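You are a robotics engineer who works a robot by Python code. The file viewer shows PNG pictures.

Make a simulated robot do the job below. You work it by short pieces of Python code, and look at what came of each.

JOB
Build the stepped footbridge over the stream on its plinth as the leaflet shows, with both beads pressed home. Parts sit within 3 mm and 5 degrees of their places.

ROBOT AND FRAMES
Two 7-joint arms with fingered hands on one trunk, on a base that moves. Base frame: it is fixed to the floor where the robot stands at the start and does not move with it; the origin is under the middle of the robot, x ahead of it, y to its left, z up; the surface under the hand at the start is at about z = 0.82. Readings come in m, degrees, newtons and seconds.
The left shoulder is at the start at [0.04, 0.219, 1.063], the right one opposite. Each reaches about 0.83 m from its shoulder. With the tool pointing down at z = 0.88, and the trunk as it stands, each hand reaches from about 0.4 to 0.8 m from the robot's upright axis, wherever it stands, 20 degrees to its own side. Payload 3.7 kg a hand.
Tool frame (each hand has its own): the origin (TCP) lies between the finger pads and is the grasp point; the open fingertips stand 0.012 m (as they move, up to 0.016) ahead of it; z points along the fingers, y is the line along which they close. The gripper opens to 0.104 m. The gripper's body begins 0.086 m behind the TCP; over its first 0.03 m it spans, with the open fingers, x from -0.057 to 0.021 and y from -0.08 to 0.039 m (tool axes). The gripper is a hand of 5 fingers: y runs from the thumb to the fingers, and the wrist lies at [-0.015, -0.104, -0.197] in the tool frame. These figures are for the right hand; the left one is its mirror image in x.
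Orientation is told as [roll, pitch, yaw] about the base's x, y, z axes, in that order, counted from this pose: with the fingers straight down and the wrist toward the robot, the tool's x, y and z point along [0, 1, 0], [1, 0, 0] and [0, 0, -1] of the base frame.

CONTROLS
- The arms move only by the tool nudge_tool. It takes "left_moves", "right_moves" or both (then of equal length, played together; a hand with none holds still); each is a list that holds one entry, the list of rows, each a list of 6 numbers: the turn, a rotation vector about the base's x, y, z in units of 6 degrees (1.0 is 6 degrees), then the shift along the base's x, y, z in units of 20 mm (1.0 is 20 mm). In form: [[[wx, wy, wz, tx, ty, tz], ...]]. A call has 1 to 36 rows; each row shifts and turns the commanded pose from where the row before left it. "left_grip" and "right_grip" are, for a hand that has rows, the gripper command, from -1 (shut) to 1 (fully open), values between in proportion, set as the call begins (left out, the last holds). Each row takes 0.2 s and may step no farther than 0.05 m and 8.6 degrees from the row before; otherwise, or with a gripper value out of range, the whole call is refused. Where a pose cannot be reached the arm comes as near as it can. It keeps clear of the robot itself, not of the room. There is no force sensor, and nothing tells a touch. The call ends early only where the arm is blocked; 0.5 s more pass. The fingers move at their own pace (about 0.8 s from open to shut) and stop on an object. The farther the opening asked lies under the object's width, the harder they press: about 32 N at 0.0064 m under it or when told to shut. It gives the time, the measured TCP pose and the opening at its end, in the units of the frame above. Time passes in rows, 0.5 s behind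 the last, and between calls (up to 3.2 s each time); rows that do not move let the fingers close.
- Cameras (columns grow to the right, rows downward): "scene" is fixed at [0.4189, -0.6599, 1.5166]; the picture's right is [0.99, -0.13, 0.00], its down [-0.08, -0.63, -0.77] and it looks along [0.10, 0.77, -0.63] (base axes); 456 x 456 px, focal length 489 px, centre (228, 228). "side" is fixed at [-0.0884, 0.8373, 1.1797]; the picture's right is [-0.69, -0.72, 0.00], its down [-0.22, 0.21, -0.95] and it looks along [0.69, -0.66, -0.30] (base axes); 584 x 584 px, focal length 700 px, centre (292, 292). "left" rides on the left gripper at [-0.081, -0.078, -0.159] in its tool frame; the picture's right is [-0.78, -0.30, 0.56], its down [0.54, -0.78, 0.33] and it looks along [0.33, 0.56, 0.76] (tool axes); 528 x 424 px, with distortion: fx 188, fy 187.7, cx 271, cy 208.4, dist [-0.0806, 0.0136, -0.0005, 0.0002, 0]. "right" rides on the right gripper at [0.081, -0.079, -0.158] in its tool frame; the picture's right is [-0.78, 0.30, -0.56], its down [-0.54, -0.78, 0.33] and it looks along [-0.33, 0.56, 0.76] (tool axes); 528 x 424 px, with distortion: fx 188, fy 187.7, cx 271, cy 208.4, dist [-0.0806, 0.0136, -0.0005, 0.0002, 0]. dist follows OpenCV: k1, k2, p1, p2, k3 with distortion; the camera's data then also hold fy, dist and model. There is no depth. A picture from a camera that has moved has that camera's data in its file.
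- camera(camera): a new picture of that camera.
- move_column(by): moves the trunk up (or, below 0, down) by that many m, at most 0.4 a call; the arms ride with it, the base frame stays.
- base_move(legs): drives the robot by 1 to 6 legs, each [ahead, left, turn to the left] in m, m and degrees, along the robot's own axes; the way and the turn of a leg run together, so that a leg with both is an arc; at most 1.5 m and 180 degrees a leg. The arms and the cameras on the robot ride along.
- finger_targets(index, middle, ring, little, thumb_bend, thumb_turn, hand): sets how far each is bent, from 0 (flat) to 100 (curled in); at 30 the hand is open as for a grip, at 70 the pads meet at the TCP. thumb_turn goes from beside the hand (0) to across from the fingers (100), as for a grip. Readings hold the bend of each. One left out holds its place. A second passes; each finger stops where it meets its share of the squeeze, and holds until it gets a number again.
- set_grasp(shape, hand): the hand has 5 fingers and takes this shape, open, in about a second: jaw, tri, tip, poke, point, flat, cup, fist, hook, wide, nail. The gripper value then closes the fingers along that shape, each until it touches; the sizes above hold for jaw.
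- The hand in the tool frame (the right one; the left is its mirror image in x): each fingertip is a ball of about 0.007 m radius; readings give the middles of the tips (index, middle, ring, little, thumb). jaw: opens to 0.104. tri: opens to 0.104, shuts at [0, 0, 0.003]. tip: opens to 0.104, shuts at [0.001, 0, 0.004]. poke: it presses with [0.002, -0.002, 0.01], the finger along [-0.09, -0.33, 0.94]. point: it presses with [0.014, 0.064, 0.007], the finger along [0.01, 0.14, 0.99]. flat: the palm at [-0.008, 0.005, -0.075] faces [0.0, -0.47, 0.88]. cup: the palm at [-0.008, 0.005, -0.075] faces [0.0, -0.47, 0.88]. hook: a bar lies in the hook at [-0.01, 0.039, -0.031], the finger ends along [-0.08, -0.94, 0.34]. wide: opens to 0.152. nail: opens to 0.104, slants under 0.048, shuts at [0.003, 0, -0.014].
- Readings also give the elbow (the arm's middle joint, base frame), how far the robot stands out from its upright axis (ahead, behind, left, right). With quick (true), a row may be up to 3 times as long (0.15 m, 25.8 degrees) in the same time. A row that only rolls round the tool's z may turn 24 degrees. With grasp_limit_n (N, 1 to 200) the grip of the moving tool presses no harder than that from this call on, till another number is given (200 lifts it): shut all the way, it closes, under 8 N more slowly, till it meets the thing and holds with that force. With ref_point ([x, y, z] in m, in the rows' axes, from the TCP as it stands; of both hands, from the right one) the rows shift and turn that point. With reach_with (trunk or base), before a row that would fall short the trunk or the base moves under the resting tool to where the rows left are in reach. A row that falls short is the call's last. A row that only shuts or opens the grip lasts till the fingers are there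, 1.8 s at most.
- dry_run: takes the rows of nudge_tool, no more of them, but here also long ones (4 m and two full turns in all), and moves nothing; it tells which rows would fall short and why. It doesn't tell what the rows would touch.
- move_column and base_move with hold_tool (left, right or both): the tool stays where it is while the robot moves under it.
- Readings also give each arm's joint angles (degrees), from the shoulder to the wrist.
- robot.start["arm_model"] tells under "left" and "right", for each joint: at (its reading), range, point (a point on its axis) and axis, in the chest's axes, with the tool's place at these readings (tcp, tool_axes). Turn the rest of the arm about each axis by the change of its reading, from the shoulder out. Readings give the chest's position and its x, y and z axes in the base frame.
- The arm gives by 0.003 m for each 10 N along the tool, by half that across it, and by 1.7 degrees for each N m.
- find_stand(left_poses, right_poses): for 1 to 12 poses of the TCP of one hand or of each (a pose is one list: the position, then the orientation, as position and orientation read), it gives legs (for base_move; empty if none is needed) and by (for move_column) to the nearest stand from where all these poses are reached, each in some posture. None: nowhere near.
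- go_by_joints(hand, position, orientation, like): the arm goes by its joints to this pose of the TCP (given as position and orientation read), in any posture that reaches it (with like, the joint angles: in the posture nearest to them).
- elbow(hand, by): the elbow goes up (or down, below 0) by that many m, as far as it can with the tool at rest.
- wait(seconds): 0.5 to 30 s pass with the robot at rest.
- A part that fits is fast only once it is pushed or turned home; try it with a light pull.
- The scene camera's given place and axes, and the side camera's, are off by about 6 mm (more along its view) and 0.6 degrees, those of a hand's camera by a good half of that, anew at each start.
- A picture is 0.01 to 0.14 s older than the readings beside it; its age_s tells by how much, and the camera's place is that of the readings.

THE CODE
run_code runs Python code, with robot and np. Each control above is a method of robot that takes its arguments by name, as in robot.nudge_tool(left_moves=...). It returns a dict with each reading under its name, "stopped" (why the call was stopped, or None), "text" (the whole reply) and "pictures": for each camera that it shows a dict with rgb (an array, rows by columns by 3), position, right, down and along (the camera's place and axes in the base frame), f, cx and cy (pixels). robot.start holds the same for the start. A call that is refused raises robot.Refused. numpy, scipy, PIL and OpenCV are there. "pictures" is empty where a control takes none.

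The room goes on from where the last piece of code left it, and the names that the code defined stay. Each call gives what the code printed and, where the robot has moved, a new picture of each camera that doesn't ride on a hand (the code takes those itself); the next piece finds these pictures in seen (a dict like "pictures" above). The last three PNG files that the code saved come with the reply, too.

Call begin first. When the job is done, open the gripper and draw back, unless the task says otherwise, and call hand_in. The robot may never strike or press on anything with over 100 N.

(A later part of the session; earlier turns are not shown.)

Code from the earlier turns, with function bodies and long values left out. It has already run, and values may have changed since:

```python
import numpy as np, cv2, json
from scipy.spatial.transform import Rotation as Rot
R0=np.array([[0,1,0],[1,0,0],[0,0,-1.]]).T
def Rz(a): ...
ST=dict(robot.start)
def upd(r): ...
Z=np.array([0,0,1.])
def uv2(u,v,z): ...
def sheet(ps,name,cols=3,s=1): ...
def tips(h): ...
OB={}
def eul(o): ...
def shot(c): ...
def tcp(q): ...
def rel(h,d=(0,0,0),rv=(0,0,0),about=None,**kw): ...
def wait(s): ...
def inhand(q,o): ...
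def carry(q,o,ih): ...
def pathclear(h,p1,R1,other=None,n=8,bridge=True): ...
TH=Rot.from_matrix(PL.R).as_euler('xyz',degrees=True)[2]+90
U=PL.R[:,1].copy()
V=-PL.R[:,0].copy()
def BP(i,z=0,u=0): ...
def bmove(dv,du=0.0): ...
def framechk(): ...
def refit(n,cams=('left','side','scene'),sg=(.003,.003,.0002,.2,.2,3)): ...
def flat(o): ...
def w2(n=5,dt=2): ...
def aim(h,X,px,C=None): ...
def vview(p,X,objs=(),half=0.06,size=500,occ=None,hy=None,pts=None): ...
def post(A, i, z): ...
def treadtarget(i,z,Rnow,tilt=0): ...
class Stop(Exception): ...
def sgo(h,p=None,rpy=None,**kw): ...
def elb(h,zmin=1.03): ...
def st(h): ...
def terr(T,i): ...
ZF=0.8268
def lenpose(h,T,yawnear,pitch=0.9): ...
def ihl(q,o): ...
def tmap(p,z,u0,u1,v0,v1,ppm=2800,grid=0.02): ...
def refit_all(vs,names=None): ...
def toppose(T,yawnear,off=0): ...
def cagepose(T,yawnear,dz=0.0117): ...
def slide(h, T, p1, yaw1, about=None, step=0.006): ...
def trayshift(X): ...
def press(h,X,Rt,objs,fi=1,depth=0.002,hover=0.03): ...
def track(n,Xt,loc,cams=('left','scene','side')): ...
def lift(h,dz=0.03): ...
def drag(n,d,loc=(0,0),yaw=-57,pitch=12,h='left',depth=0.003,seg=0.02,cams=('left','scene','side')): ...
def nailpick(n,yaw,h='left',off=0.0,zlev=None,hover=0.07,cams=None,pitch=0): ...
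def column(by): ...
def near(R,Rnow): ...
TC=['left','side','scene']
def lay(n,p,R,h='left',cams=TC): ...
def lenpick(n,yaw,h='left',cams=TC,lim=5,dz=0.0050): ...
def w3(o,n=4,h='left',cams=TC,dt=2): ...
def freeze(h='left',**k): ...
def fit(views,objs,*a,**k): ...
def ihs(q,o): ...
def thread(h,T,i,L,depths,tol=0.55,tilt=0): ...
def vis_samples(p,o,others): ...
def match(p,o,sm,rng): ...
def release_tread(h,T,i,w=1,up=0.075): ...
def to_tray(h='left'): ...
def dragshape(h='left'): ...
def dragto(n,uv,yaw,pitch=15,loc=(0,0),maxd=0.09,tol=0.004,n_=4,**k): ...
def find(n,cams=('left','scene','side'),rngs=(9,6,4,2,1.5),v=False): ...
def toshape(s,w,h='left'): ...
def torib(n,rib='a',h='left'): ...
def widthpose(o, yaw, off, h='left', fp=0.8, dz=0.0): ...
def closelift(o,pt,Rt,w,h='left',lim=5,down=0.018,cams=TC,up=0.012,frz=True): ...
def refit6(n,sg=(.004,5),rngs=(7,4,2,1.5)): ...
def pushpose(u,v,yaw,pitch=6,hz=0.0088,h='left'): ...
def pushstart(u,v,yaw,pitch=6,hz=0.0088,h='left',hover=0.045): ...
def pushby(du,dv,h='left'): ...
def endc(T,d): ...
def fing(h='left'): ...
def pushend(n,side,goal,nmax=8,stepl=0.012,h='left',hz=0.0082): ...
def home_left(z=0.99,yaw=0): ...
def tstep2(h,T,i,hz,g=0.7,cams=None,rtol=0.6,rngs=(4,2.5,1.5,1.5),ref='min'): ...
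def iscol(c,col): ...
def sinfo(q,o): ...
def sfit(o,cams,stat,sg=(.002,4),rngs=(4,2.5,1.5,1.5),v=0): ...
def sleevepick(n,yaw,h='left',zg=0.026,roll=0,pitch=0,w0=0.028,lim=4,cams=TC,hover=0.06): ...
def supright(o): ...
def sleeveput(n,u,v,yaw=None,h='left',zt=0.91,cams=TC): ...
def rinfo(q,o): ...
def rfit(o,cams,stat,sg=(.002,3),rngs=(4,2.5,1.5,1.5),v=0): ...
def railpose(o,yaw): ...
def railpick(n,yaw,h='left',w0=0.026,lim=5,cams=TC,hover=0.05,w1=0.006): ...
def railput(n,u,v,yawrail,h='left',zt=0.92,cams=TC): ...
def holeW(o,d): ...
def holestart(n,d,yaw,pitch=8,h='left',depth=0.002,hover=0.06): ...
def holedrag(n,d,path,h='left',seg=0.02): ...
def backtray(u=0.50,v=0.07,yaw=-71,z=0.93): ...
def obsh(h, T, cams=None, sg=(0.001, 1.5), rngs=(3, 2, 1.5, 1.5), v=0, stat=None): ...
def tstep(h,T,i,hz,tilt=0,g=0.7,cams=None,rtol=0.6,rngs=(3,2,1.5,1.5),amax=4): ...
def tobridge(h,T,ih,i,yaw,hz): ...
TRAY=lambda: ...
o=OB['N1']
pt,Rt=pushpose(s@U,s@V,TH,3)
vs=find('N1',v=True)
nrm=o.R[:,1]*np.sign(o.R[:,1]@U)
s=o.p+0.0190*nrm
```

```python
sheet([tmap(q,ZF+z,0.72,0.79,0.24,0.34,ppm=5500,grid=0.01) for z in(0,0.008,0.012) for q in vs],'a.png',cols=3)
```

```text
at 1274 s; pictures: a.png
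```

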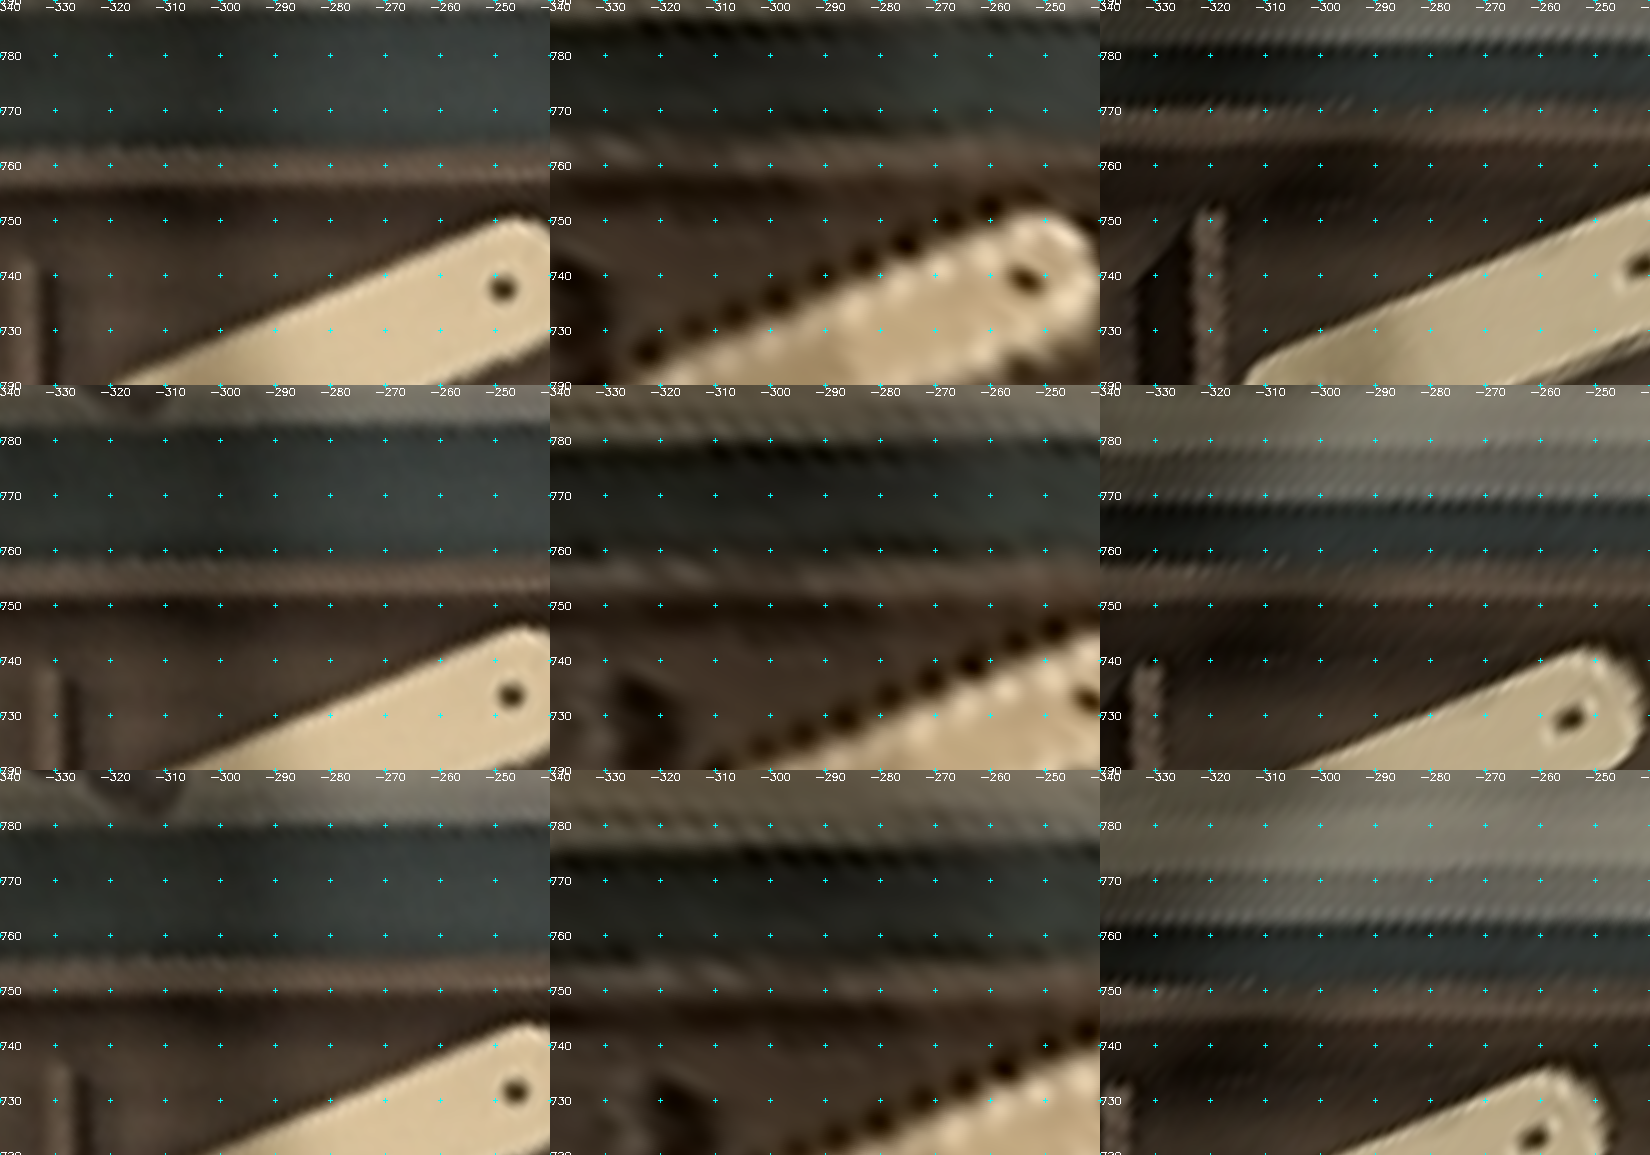

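```python
def pushturn(n,side,yawgoal,dist,h='left',seg=0.011,hz=0.0085,smax=0.012):
    # finger stands behind the tread on `side`; push along the normal, steering with the contact offset
    o=OB[n]; done=0
    while done<dist:
        nrm=o.R[:,1]*np.sign(o.R[:,1]@side); ax=np.cross(nrm,Z)
        dth=np.radians((yawgoal-eul(o)[2]+90)%180-90); s=np.clip(-dth/max(dist-done,0.015)*0.026**2*1.1,-smax,smax)*(-1)
        # a push at +ax offset along -nrm turns the tread by sign of cross(ax,-nrm)
        sg=np.sign(np.cross(ax,-nrm)[2]); s=np.clip(sg*dth/max(dist-done,0.015)*0.026**2*1.1,-smax,smax)
        vs=[shot(c) for c in TC]; fit(vs,TRAY(),v=0); t,R=tcp(vs[0]); f=t+R@tips(h)[0]
        tg=o.p+s*ax+0.0175*nrm; m=tg-f; m[2]=np.clip(ZF+hz-f[2],-0.001,0.001)*0.5
        if done==0: m=m*0
        if np.linalg.norm(m)>0.002: rel(h,m,step=0.005,v=False); m=m*0
        rel(h,m-(seg+0.0015)*nrm,step=0.005,v=False); o.p=o.p-seg*nrm*0.9
        if done>0: o.R=Rz(np.degrees(sg*s*seg/(0.026**2+s*s)))@o.R
        done+=seg; vs=find(n); print('  s',round(s*1000,1),round(o.p@U,4),round(o.p@V,4),eul(o)[2],'fz',round((f[2]-ZF)*1000,1))
    return vs
pushstart(s@U,s@V,TH,pitch=3); st('left')
vs=pushturn('N1',U,TH+90,0.05)
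lift('left',0.06); vs=find('N1',v=True)
sheet([vview(q,o.p,[o],half=0.08,size=640) for q in vs],'a.png',cols=3)
```

```text
servo 2 err mm [ 0.25  0.87 -0.57] deg [ 0.16 -0.24  0.11] sd [0.07 0.09 0.08]
  servo 0 err mm [-0.65 -0.39 -0.51] deg [ 0.11 -0.29  0.07] sd [0.07 0.06 0.08]
left [0.552 0.493 0.84 ] elbow [0.1893, 0.412, 1.1493] q [65.5, 70.3, -85.6, 61.3, 82.9, -36.5, 15.0] clear (np.float64(-0.035), 'tray')
  s 5.9 0.7156 0.2752 130.1 fz 9.3
  s 7.0 0.7091 0.2725 128.8 fz 9.4
  s 9.1 0.6976 0.2695 122.6 fz 9.8
  s 10.2 0.6871 0.2682 118.2 fz 8.5
  s 7.8 0.6782 0.267 114.8 fz 8.9
N1 uv 0.6772 0.2672 [ -0.    0.  114.5]
at 1287 s; pictures: scene, side, a.png
```

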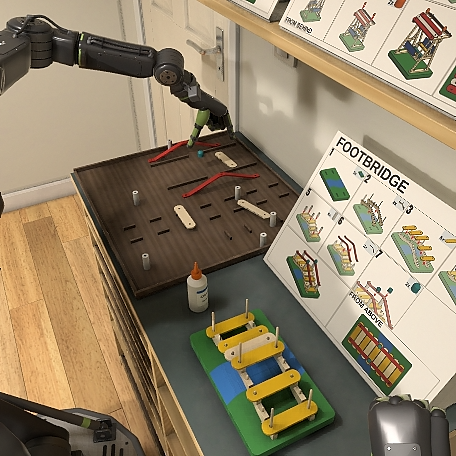

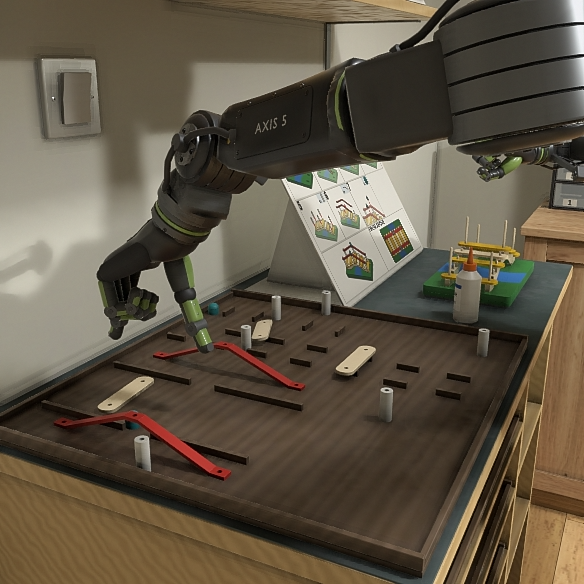

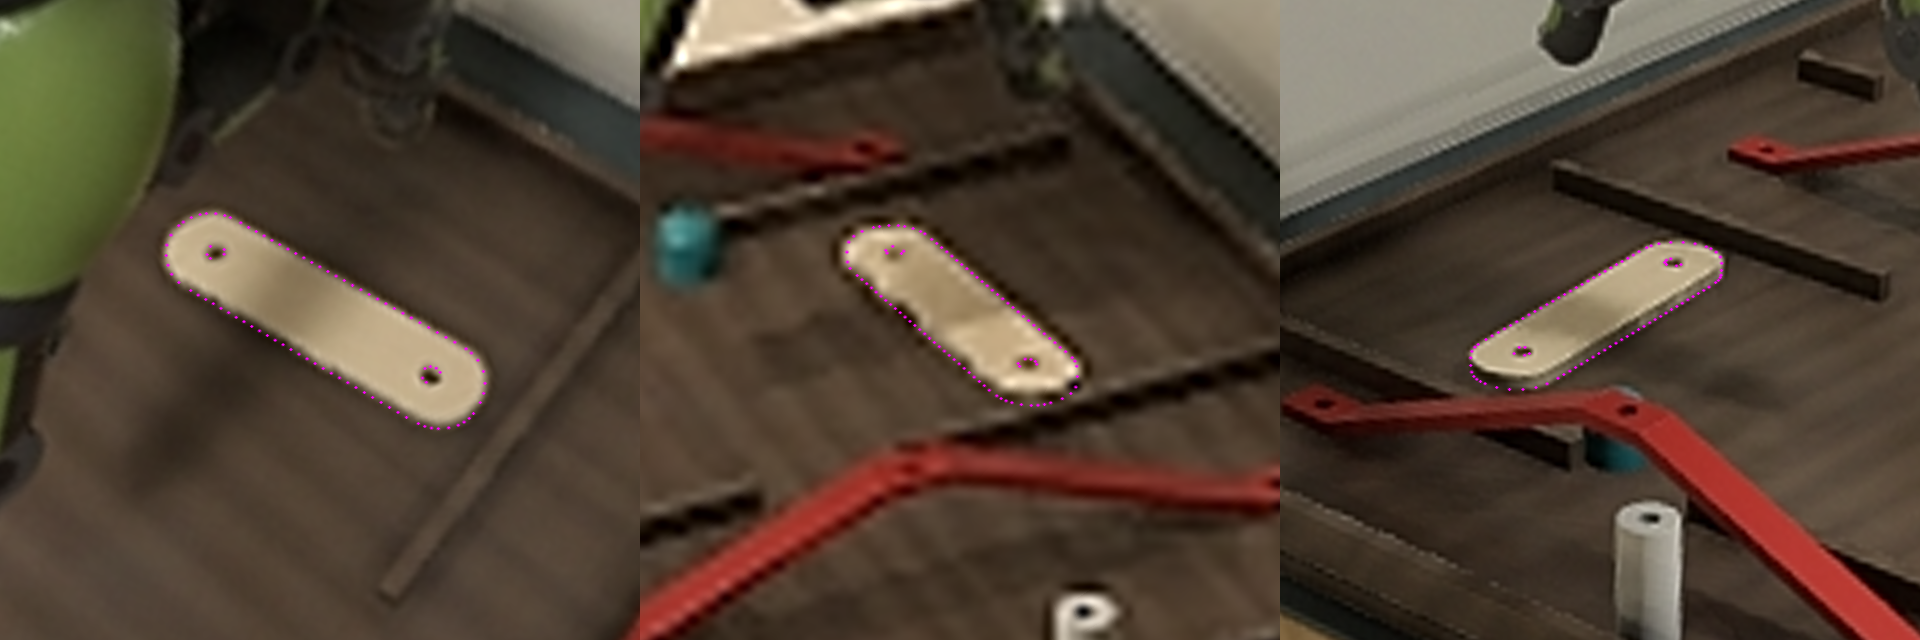

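```python
toshape('nail',0.032)
vs=nailpick('N1',24)
assert o.p[2]-ZF>0.008
vs=torib('N1','b'); st('left')
sheet([vview(q,o.p,[o],half=0.07,size=640) for q in vs],'a.png',cols=3)
```

```text
servo 1 err mm [-0.47 -0.13 -1.66] deg [0.28 0.09 0.22] sd [0.06 0.04 0.1 ]
  servo 2 err mm [ 0.   -0.28 -0.13] deg [ 0.01 -0.01  0.22] sd [0.06 0.03 0.1 ]
  down [ 0.4  1.  -0.8]
  w 0.0208
   (array([-2.4, -1.2, -7.5]), array([-1. , -0.1, -0.4]))
  lifted w 0.0167 0.0176 (array([-2.5, -1.3, -5.4]), array([-2.6,  3.3, -0.2])) z 13.3
  laid (array([ 0.65, -0.55, -0.18]), array([-0.9 ,  0.2 ,  0.72]))
left [0.485 0.254 0.873] elbow [0.1626, 0.4198, 1.1485] q [62.7, 74.9, -81.7, 115.3, 43.8, -61.1, 74.0] clear (np.float64(-0.008), 'tray')
at 1311 s; pictures: scene, side, a.png
```

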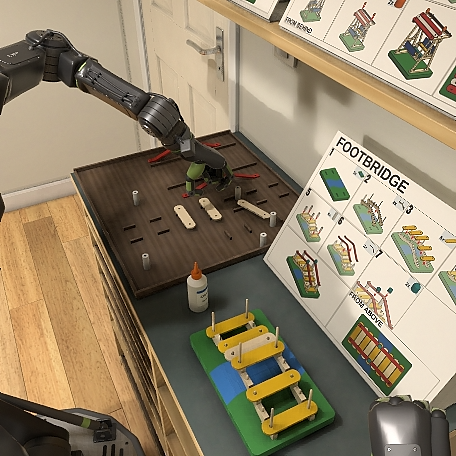

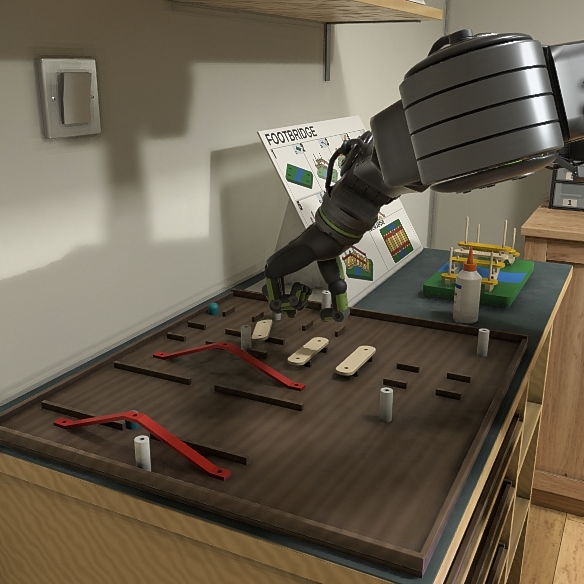

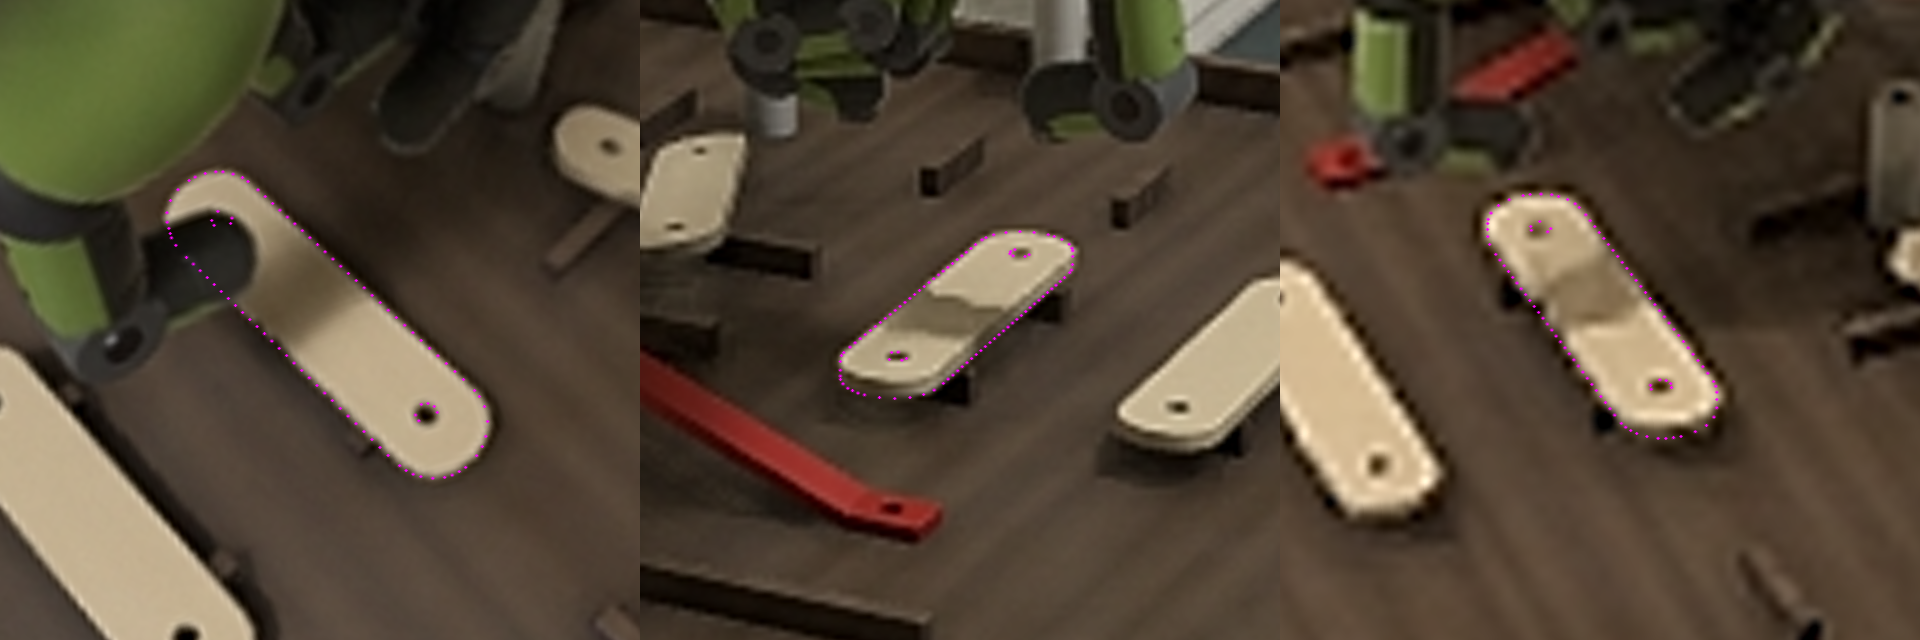

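```python
lift('left',0.03); sgo('left',uv2(0.48,0.076,0.91),(0,0,-71),astep=5)
o=OB['N4']; refit6('N4',sg=(.002,2))
vs=lenpick('N4',-71,dz=0.0045); freeze(); vs=w3(o,1,dt=0.5)
ih=inhand(vs[0],o); o.ih=ih; rel('left',(0,0,0.015),step=0.008,v=False)
for k in range(3):
    upd(robot.finger_targets(hand='left',ring=20,little=20)); print(ST['left_bend'],(tips('left')*1000).round(1).tolist())
    if ST['left_bend'][2]<24: break
vs=obsh('left',o,TC,stat=TRAY()); print(ihl(vs[0],o))
sheet([vview(q,o.p+0.02*Z,[o],half=0.08,size=640) for q in vs],'a.png',cols=3)
```

```text
N4 uvz 0.4785 0.0759 0.0079 [  0.5  -0.2 -70.9]
  servo 1 err mm [0.23 0.14 0.16] deg [ 0.05 -0.16 -0.11] sd [0.05 0.06 0.1 ]
  servo 2 err mm [-0.67  0.4  -0.52] deg [ 0.12 -0.08 -0.1 ] sd [0.04 0.04 0.08]
  w 0.0833 [[-8.9, 48.2, 3.3], [9.4, 50.2, 4.5], [-1.2, -49.1, 2.8]]
   (array([-0.2,  1.2,  5. ]), array([ 1.2,  0.3, -1.7]))
  lifted 0.0833 (array([-0.3,  1.4,  5.1]), array([ 1.1,  0. , -1.7])) z 14.9
(array([0. , 1.4, 4.6]), array([ 1.4, -1.3, -1.8])) 0.0819 [[-8.9, 48.2, 3.3], [9.4, 50.2, 4.5], [0.1, -47.7, 3.2]]
[38.0, 37.0, 96.0, 98.0, 40.0, 98.0] [[-8.9, 48.2, 3.3], [9.4, 50.2, 4.5], [27.3, -8.6, -57.3], [36.4, -7.3, -63.4], [0.1, -47.7, 3.2]]
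[38.0, 37.0, 91.0, 93.0, 40.0, 98.0] [[-8.9, 48.2, 3.3], [9.4, 50.2, 4.5], [26.2, -7.9, -48.6], [37.6, -8.7, -57.1], [0.1, -47.7, 3.2]]
[38.0, 37.0, 87.0, 89.0, 40.0, 98.0] [[-8.9, 48.2, 3.3], [9.4, 50.2, 4.5], [26.2, -5.7, -41.2], [37.0, -7.3, -50.9], [0.1, -47.7, 3.2]]
(array([0.1, 1.4, 4.7]), array([ 1.4, -1.3, -1.8]))
at 1335 s; pictures: scene, side, a.png
```

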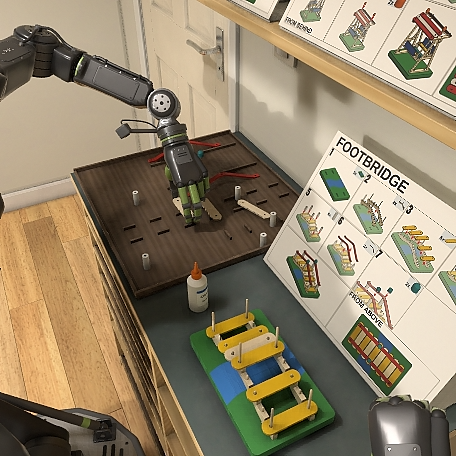

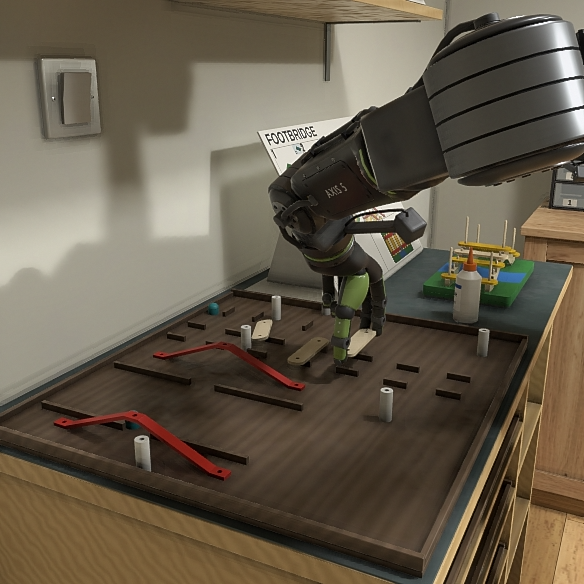

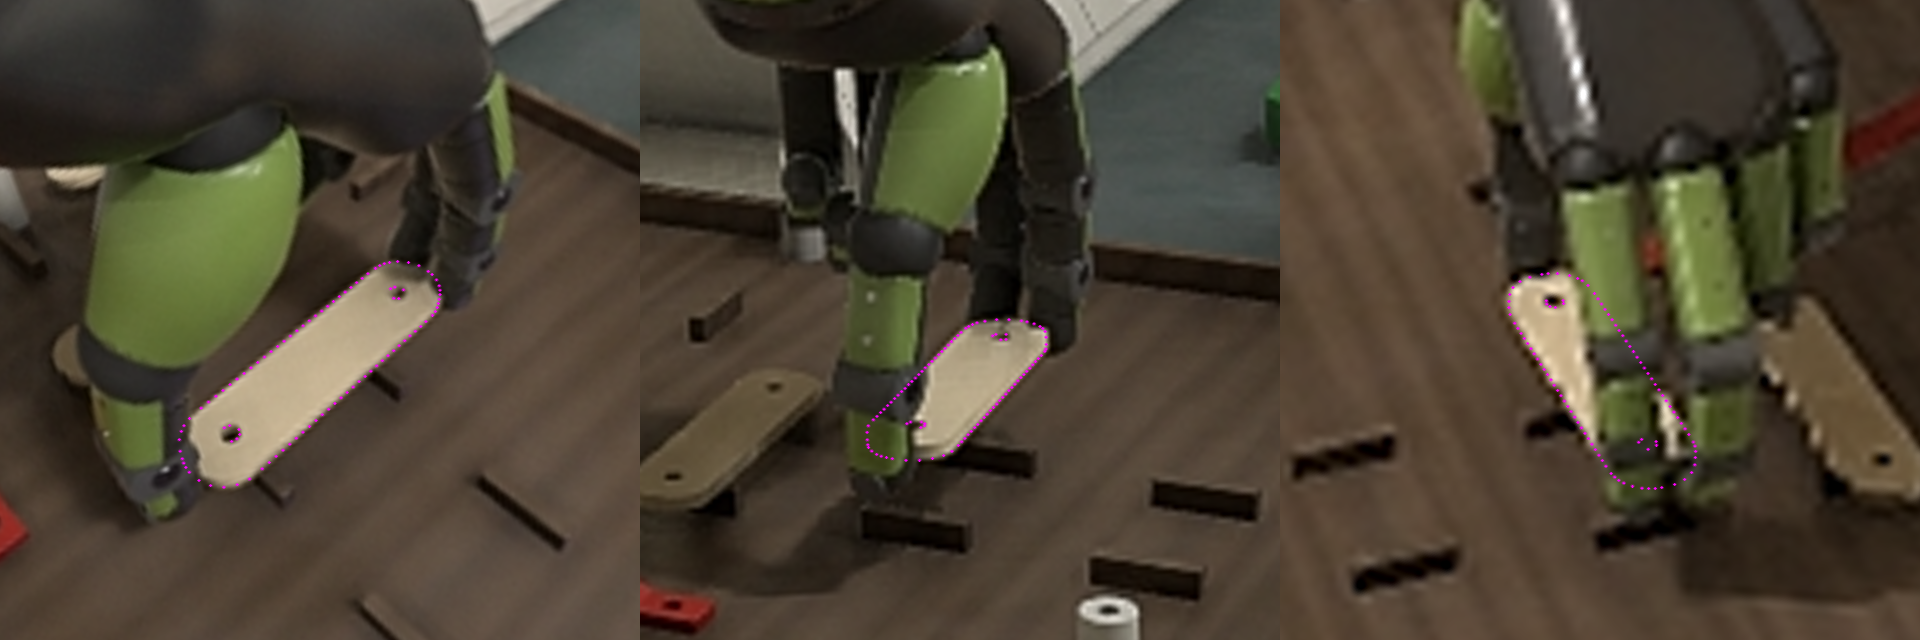

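```python
for k in range(8):
    wait(3); print(ST['left_bend'],(tips('left')*1000).round(1).tolist())
    if ST['left_bend'][2]<23 and ST['left_bend'][3]<23: break
vs=obsh('left',o,TC,stat=TRAY()); print(ihl(vs[0],o))
sheet([vview(q,o.p+0.02*Z,[o],half=0.08,size=640) for q in vs],'a.png',cols=3)
```

```text
[38.0, 37.0, 86.0, 88.0, 40.0, 98.0] [[-8.9, 48.2, 3.3], [9.4, 50.2, 4.5], [26.1, -5.0, -40.3], [37.2, -7.9, -49.2], [0.1, -47.7, 3.2]]
[38.0, 37.0, 86.0, 88.0, 40.0, 98.0] [[-8.9, 48.2, 3.3], [9.4, 50.2, 4.5], [26.1, -5.0, -40.3], [37.2, -7.9, -49.2], [0.1, -47.7, 3.2]]
[38.0, 37.0, 86.0, 88.0, 40.0, 98.0] [[-8.9, 48.2, 3.3], [9.4, 50.2, 4.5], [26.1, -5.0, -40.3], [37.2, -7.9, -49.2], [0.1, -47.7, 3.2]]
[38.0, 37.0, 86.0, 88.0, 40.0, 98.0] [[-8.9, 48.2, 3.3], [9.4, 50.2, 4.5], [26.1, -5.0, -40.3], [37.2, -7.9, -49.2], [0.1, -47.7, 3.2]]
[38.0, 37.0, 86.0, 88.0, 40.0, 98.0] [[-8.9, 48.2, 3.3], [9.4, 50.2, 4.5], [26.1, -5.0, -40.3], [37.2, -7.9, -49.2], [0.1, -47.7, 3.2]]
[38.0, 37.0, 86.0, 88.0, 40.0, 98.0] [[-8.9, 48.2, 3.3], [9.4, 50.2, 4.5], [26.1, -5.0, -40.3], [37.2, -7.9, -49.2], [0.1, -47.7, 3.2]]
[38.0, 37.0, 86.0, 88.0, 40.0, 98.0] [[-8.9, 48.2, 3.3], [9.4, 50.2, 4.5], [26.1, -5.0, -40.3], [37.2, -7.9, -49.2], [0.1, -47.7, 3.2]]
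[38.0, 37.0, 86.0, 88.0, 40.0, 98.0] [[-8.9, 48.2, 3.3], [9.4, 50.2, 4.5], [26.1, -5.0, -40.3], [37.2, -7.9, -49.2], [0.1, -47.7, 3.2]]
(array([0.1, 1.3, 4.7]), array([ 1.4, -1.3, -1.8]))
at 1359 s; pictures: scene, side, a.png
```

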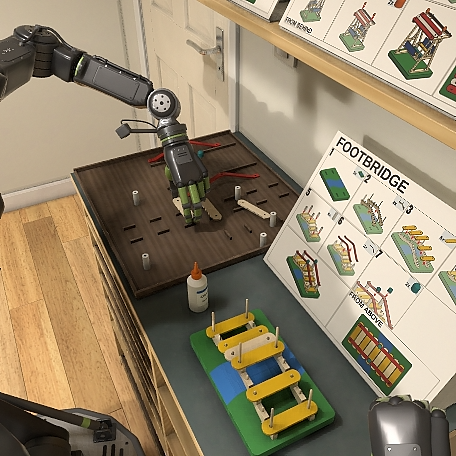

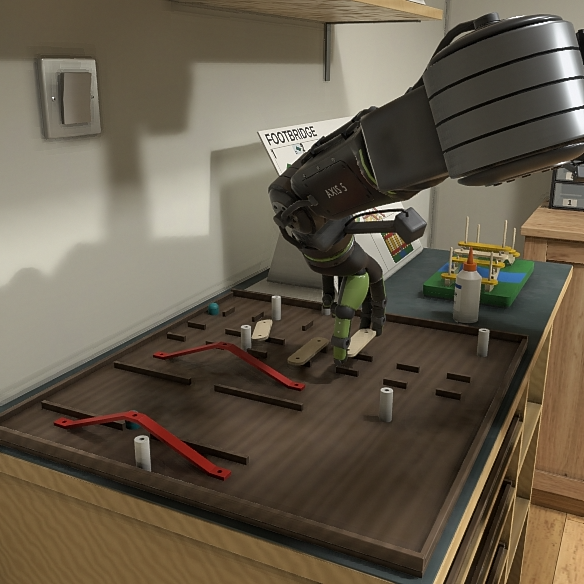

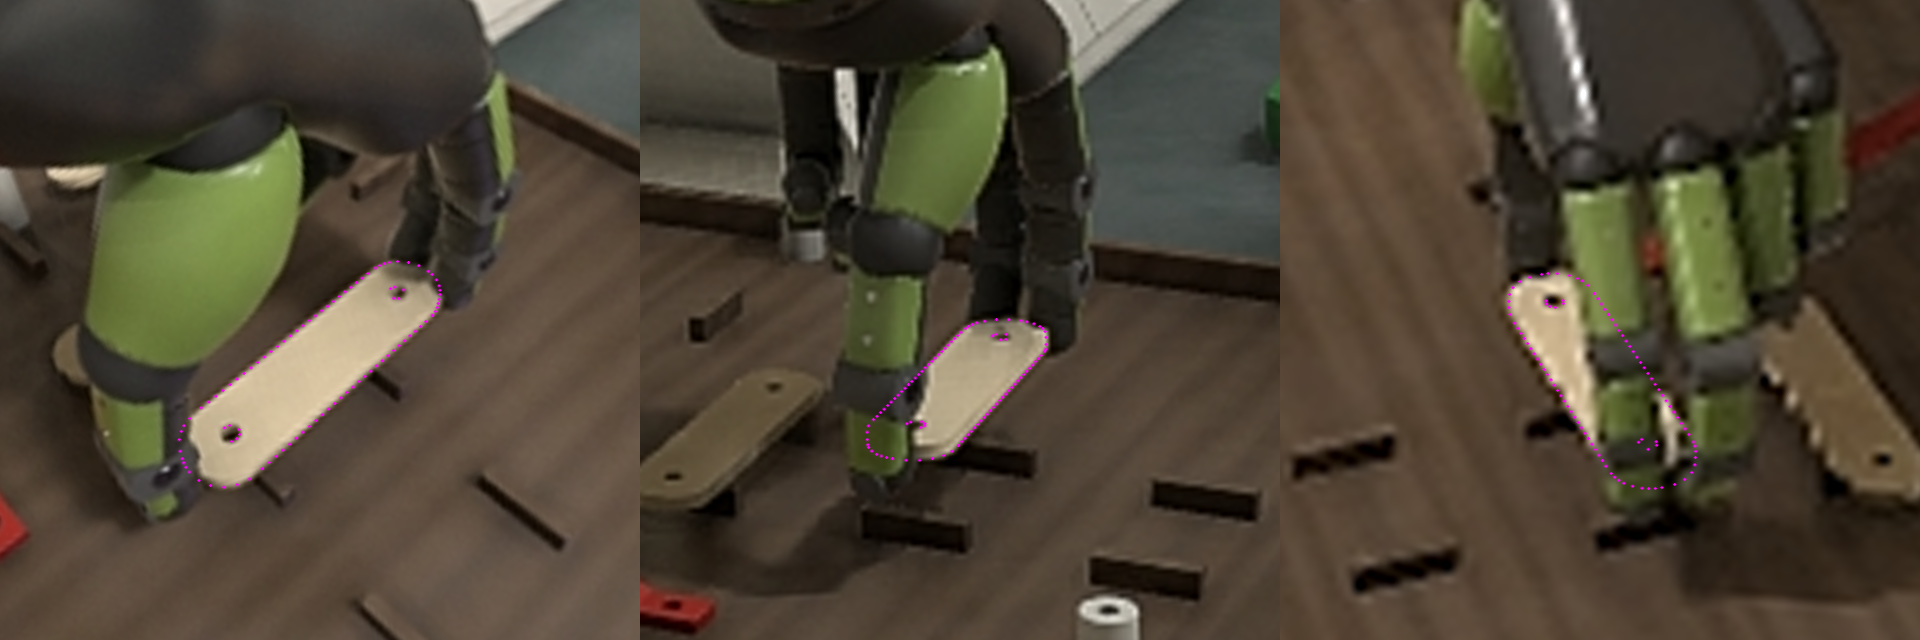

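```python
def spare(b=20,h='left',n=25):
    for k in range(n):
        upd(robot.finger_targets(hand=h,ring=b,little=b))
        if abs(ST[h+'_bend'][2]-b)<2.5 and abs(ST[h+'_bend'][3]-b)<2.5: break
    print(k,ST[h+'_bend'],(tips(h)*1000).round(1).tolist())
spare(20)
vs=obsh('left',o,TC,stat=TRAY()); print(ihl(vs[0],o))
sheet([vview(q,o.p+0.02*Z,[o],half=0.08,size=640) for q in vs],'a.png',cols=3)
```

```text
24 [38.0, 36.0, 20.0, 23.0, 49.0, 97.0] [[-8.8, 48.8, 3.5], [11.0, 51.7, 2.7], [29.2, 72.9, -5.4], [45.4, 62.1, -22.2], [-1.3, -47.5, 2.3]]
(array([0.3, 3.2, 4.8]), array([ 0.7, -1.1, -3.3]))
at 1384 s; pictures: scene, side, a.png
```

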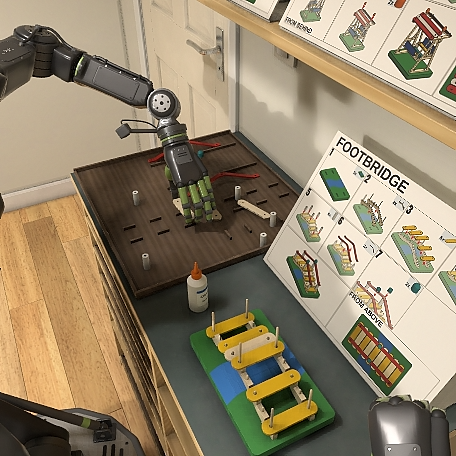

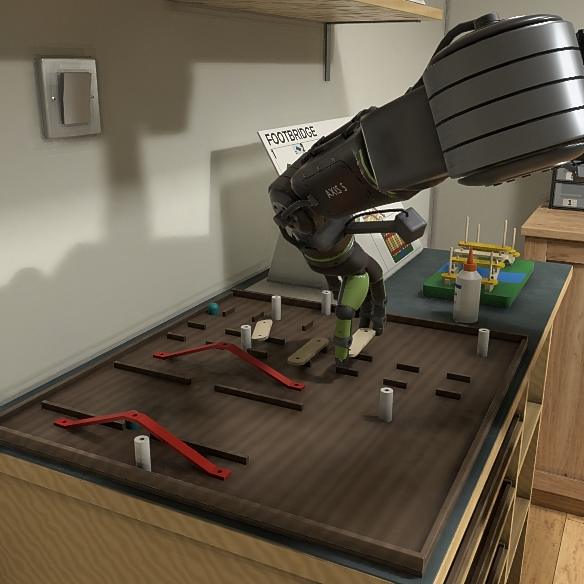

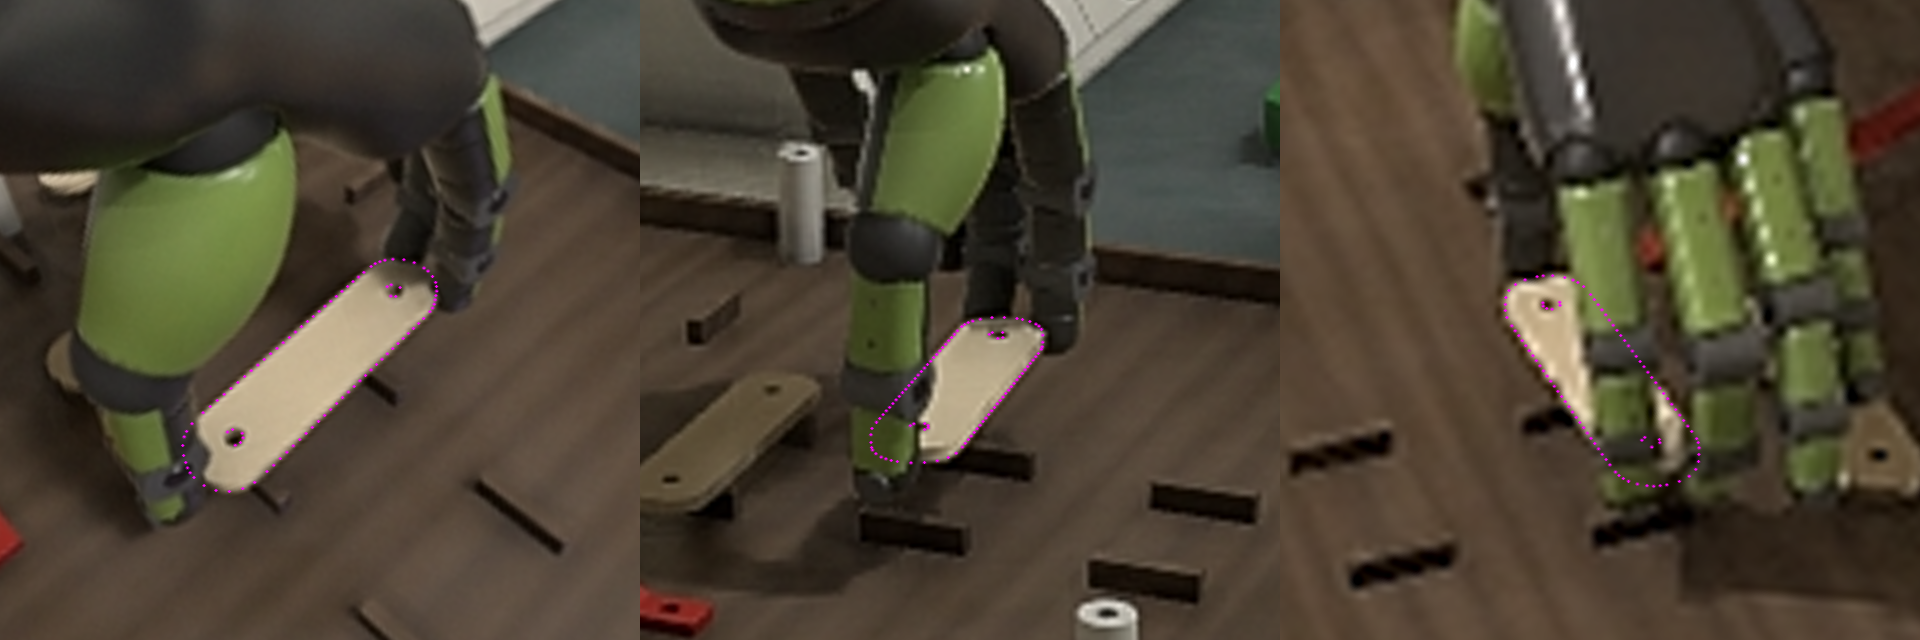

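```python
T=o
vs=tobridge('left',T,T.ih,3,TH,0.04)
vs,e=tstep('left',T,3,0.035)
X=BP(3,0.05,0)
vs.append(shot('side'))
sheet([vview(q,X,[T],half=0.08,size=700) for q in vs],'a.png',cols=2)
```

```text
(np.float64(0.030277440296530927), 'bridge')
left [ 0.492 -0.142  0.994] elbow [0.3893, 0.1347, 1.1864] q [88.7, 6.6, -89.0, 102.2, 52.9, -104.5, 106.2] clear (np.float64(0.08), 'bottle')
left [ 0.489 -0.139  0.923] elbow [0.3904, 0.135, 1.1592] q [84.3, 6.7, -97.5, 101.6, 47.6, -98.1, 111.0] clear (np.float64(0.049), 'bottle')
 fit 0w:43/82(0.26) 0p:227/288(0.16) 0w:130/143(0.13) 0w:126/137(0.21) 0y:78/78(0.16) 0y:4/19(0.26) 0y:53/54(0.15) 0y:80/80(0.16) 0y:83/84(0.36) 0w:45/45(0.16) 1w:34/82(0.56) 1p:132/209(0.15) 1w:107/202(0.19) 1w:132/175(0.24) 1y:86/86(0.11) 1y:12/12(0.18) 1y:4/6(0.61) 1y:78/81(0.11) 1y:79/80(0.14) 2w:45/89(0.27) 2p:208/274(0.10) 2w:122/161(0.22) 2w:110/145(0.14) 2y:81/82(0.11) 2y:46/47(0.09) 2y:54/55(0.11) 2y:89/90(0.10) 2y:79/81(0.25) 2w:37/37(0.07)
[[-0.7, -0.1, 52.8], [0.1, -2.0, 55.3]] (array([1.1, 4.7, 5.8]), array([-1.6,  1.9, -2.2])) [0.17 0.21 0.24 0.9  0.42 0.4 ]
h35.0 [[-0.67, -0.93, 39.37], [0.02, -0.64, 37.3]] tiltU 0.2 [0.5 3.8 4.7] [ 0.5  1.5 -2.8]
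at 1395 s; pictures: scene, side, a.png
```

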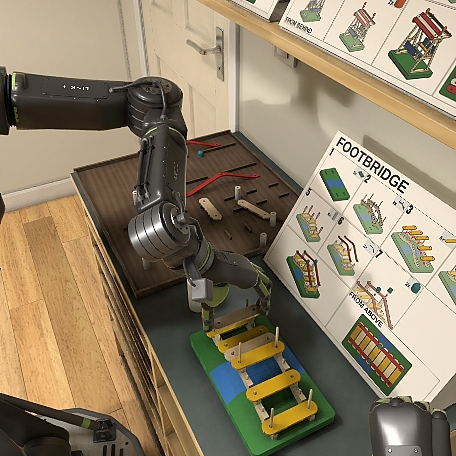

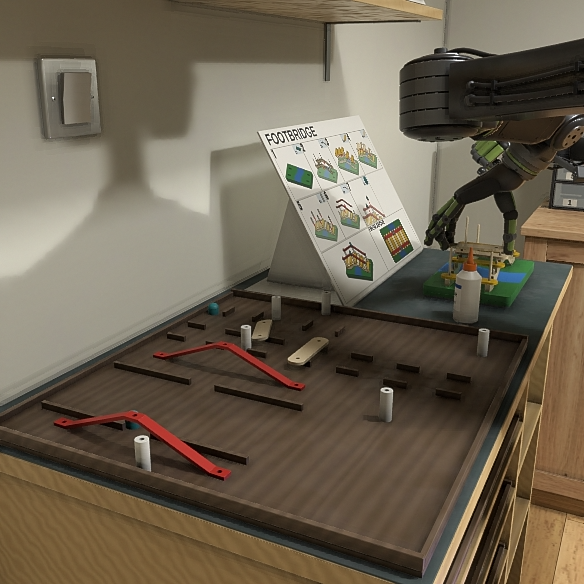

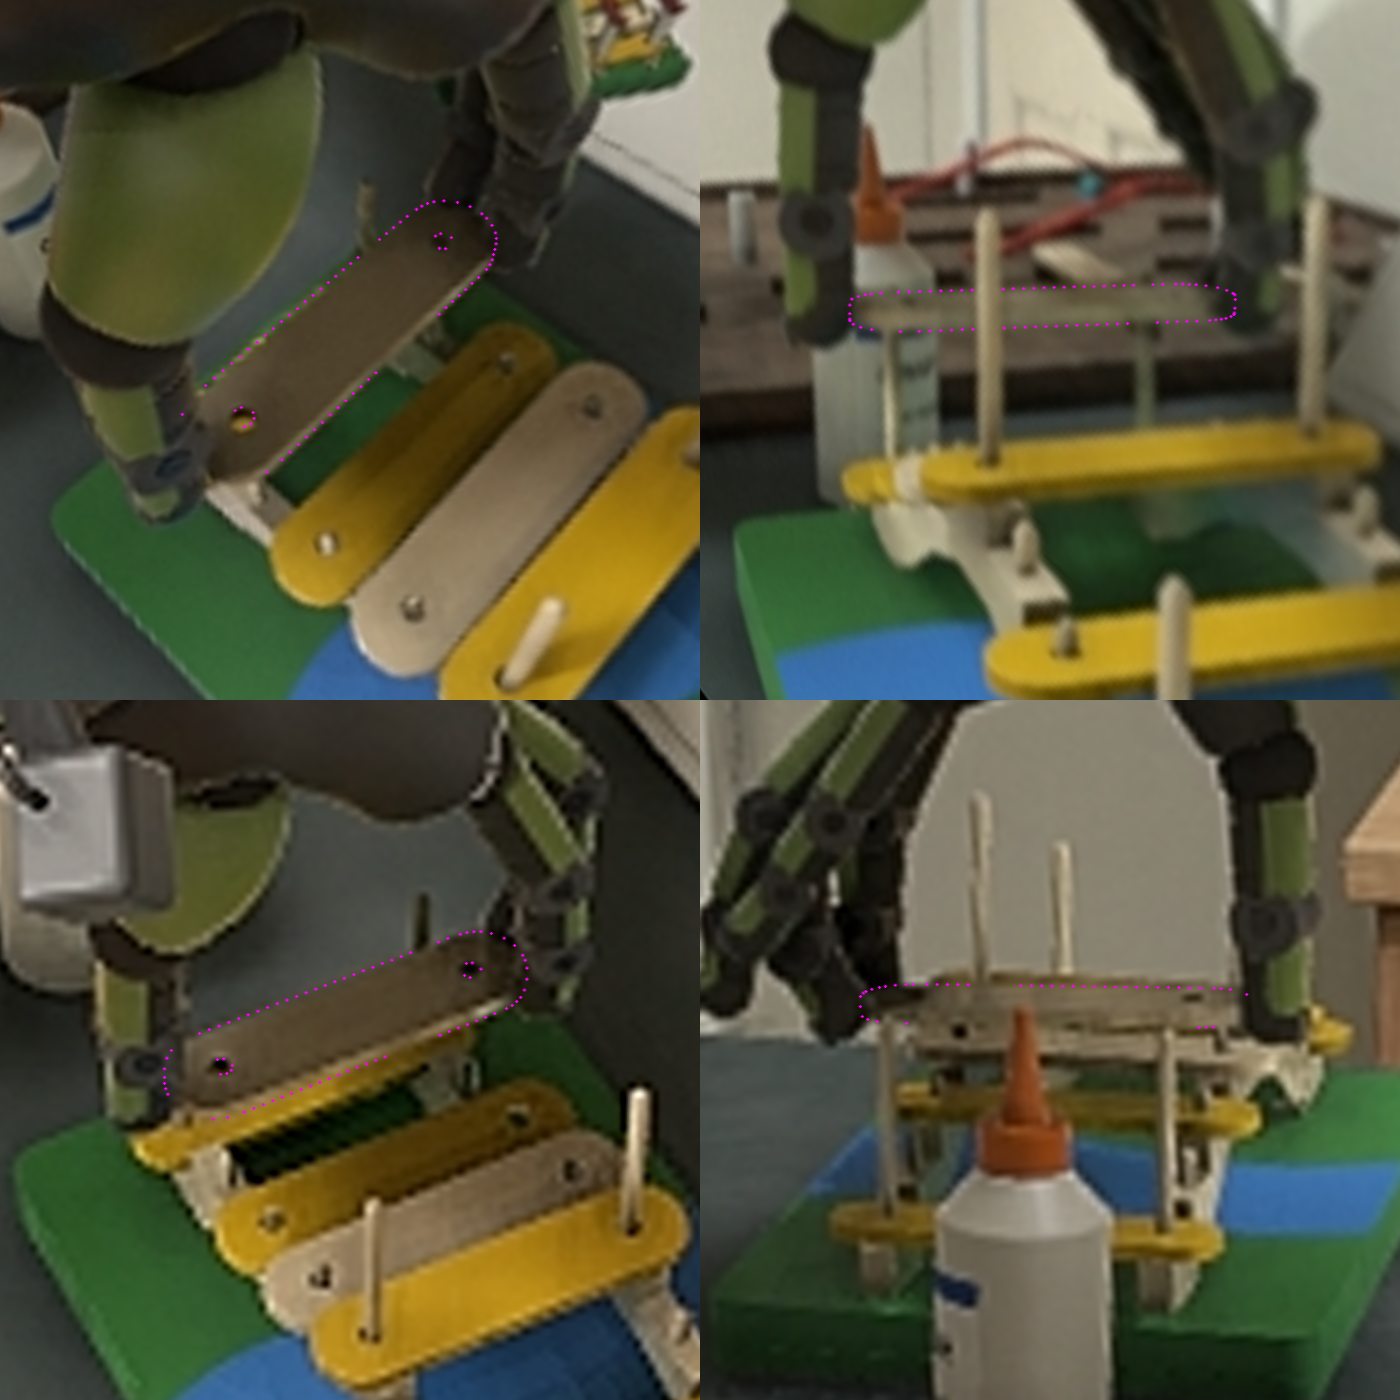

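```python
def mkih(p,rv,like):
    Rr=Rot.from_rotvec(np.radians(rv)).as_matrix()@R0
    if like[1][1,0]<0: Rr=Rr@Rz(180)
    return (np.array(p)/1000,Rr)
ih0=mkih((0.3,3.2,4.8),(0.7,-1.1,-3.3),T.ih); ih1=T.ih
def bright(im,g=0.6): return (255*(np.asarray(im,float)/255)**g).astype(np.uint8)
ims=[]
for k in(ih0,ih1):
    carry(vs[0],T,k); print(terr(T,3).round(2).tolist()); ims+= [bright(vview(q,T.p,[T],half=0.055,size=650),0.75) for q in vs[:3]]
sheet(ims,'a.png',cols=3)
```

```text
[[-1.26, -1.37, 39.39], [-0.59, -0.49, 37.04]]
[[-0.67, -0.93, 39.37], [0.02, -0.64, 37.3]]
at 1395 s; pictures: a.png
```

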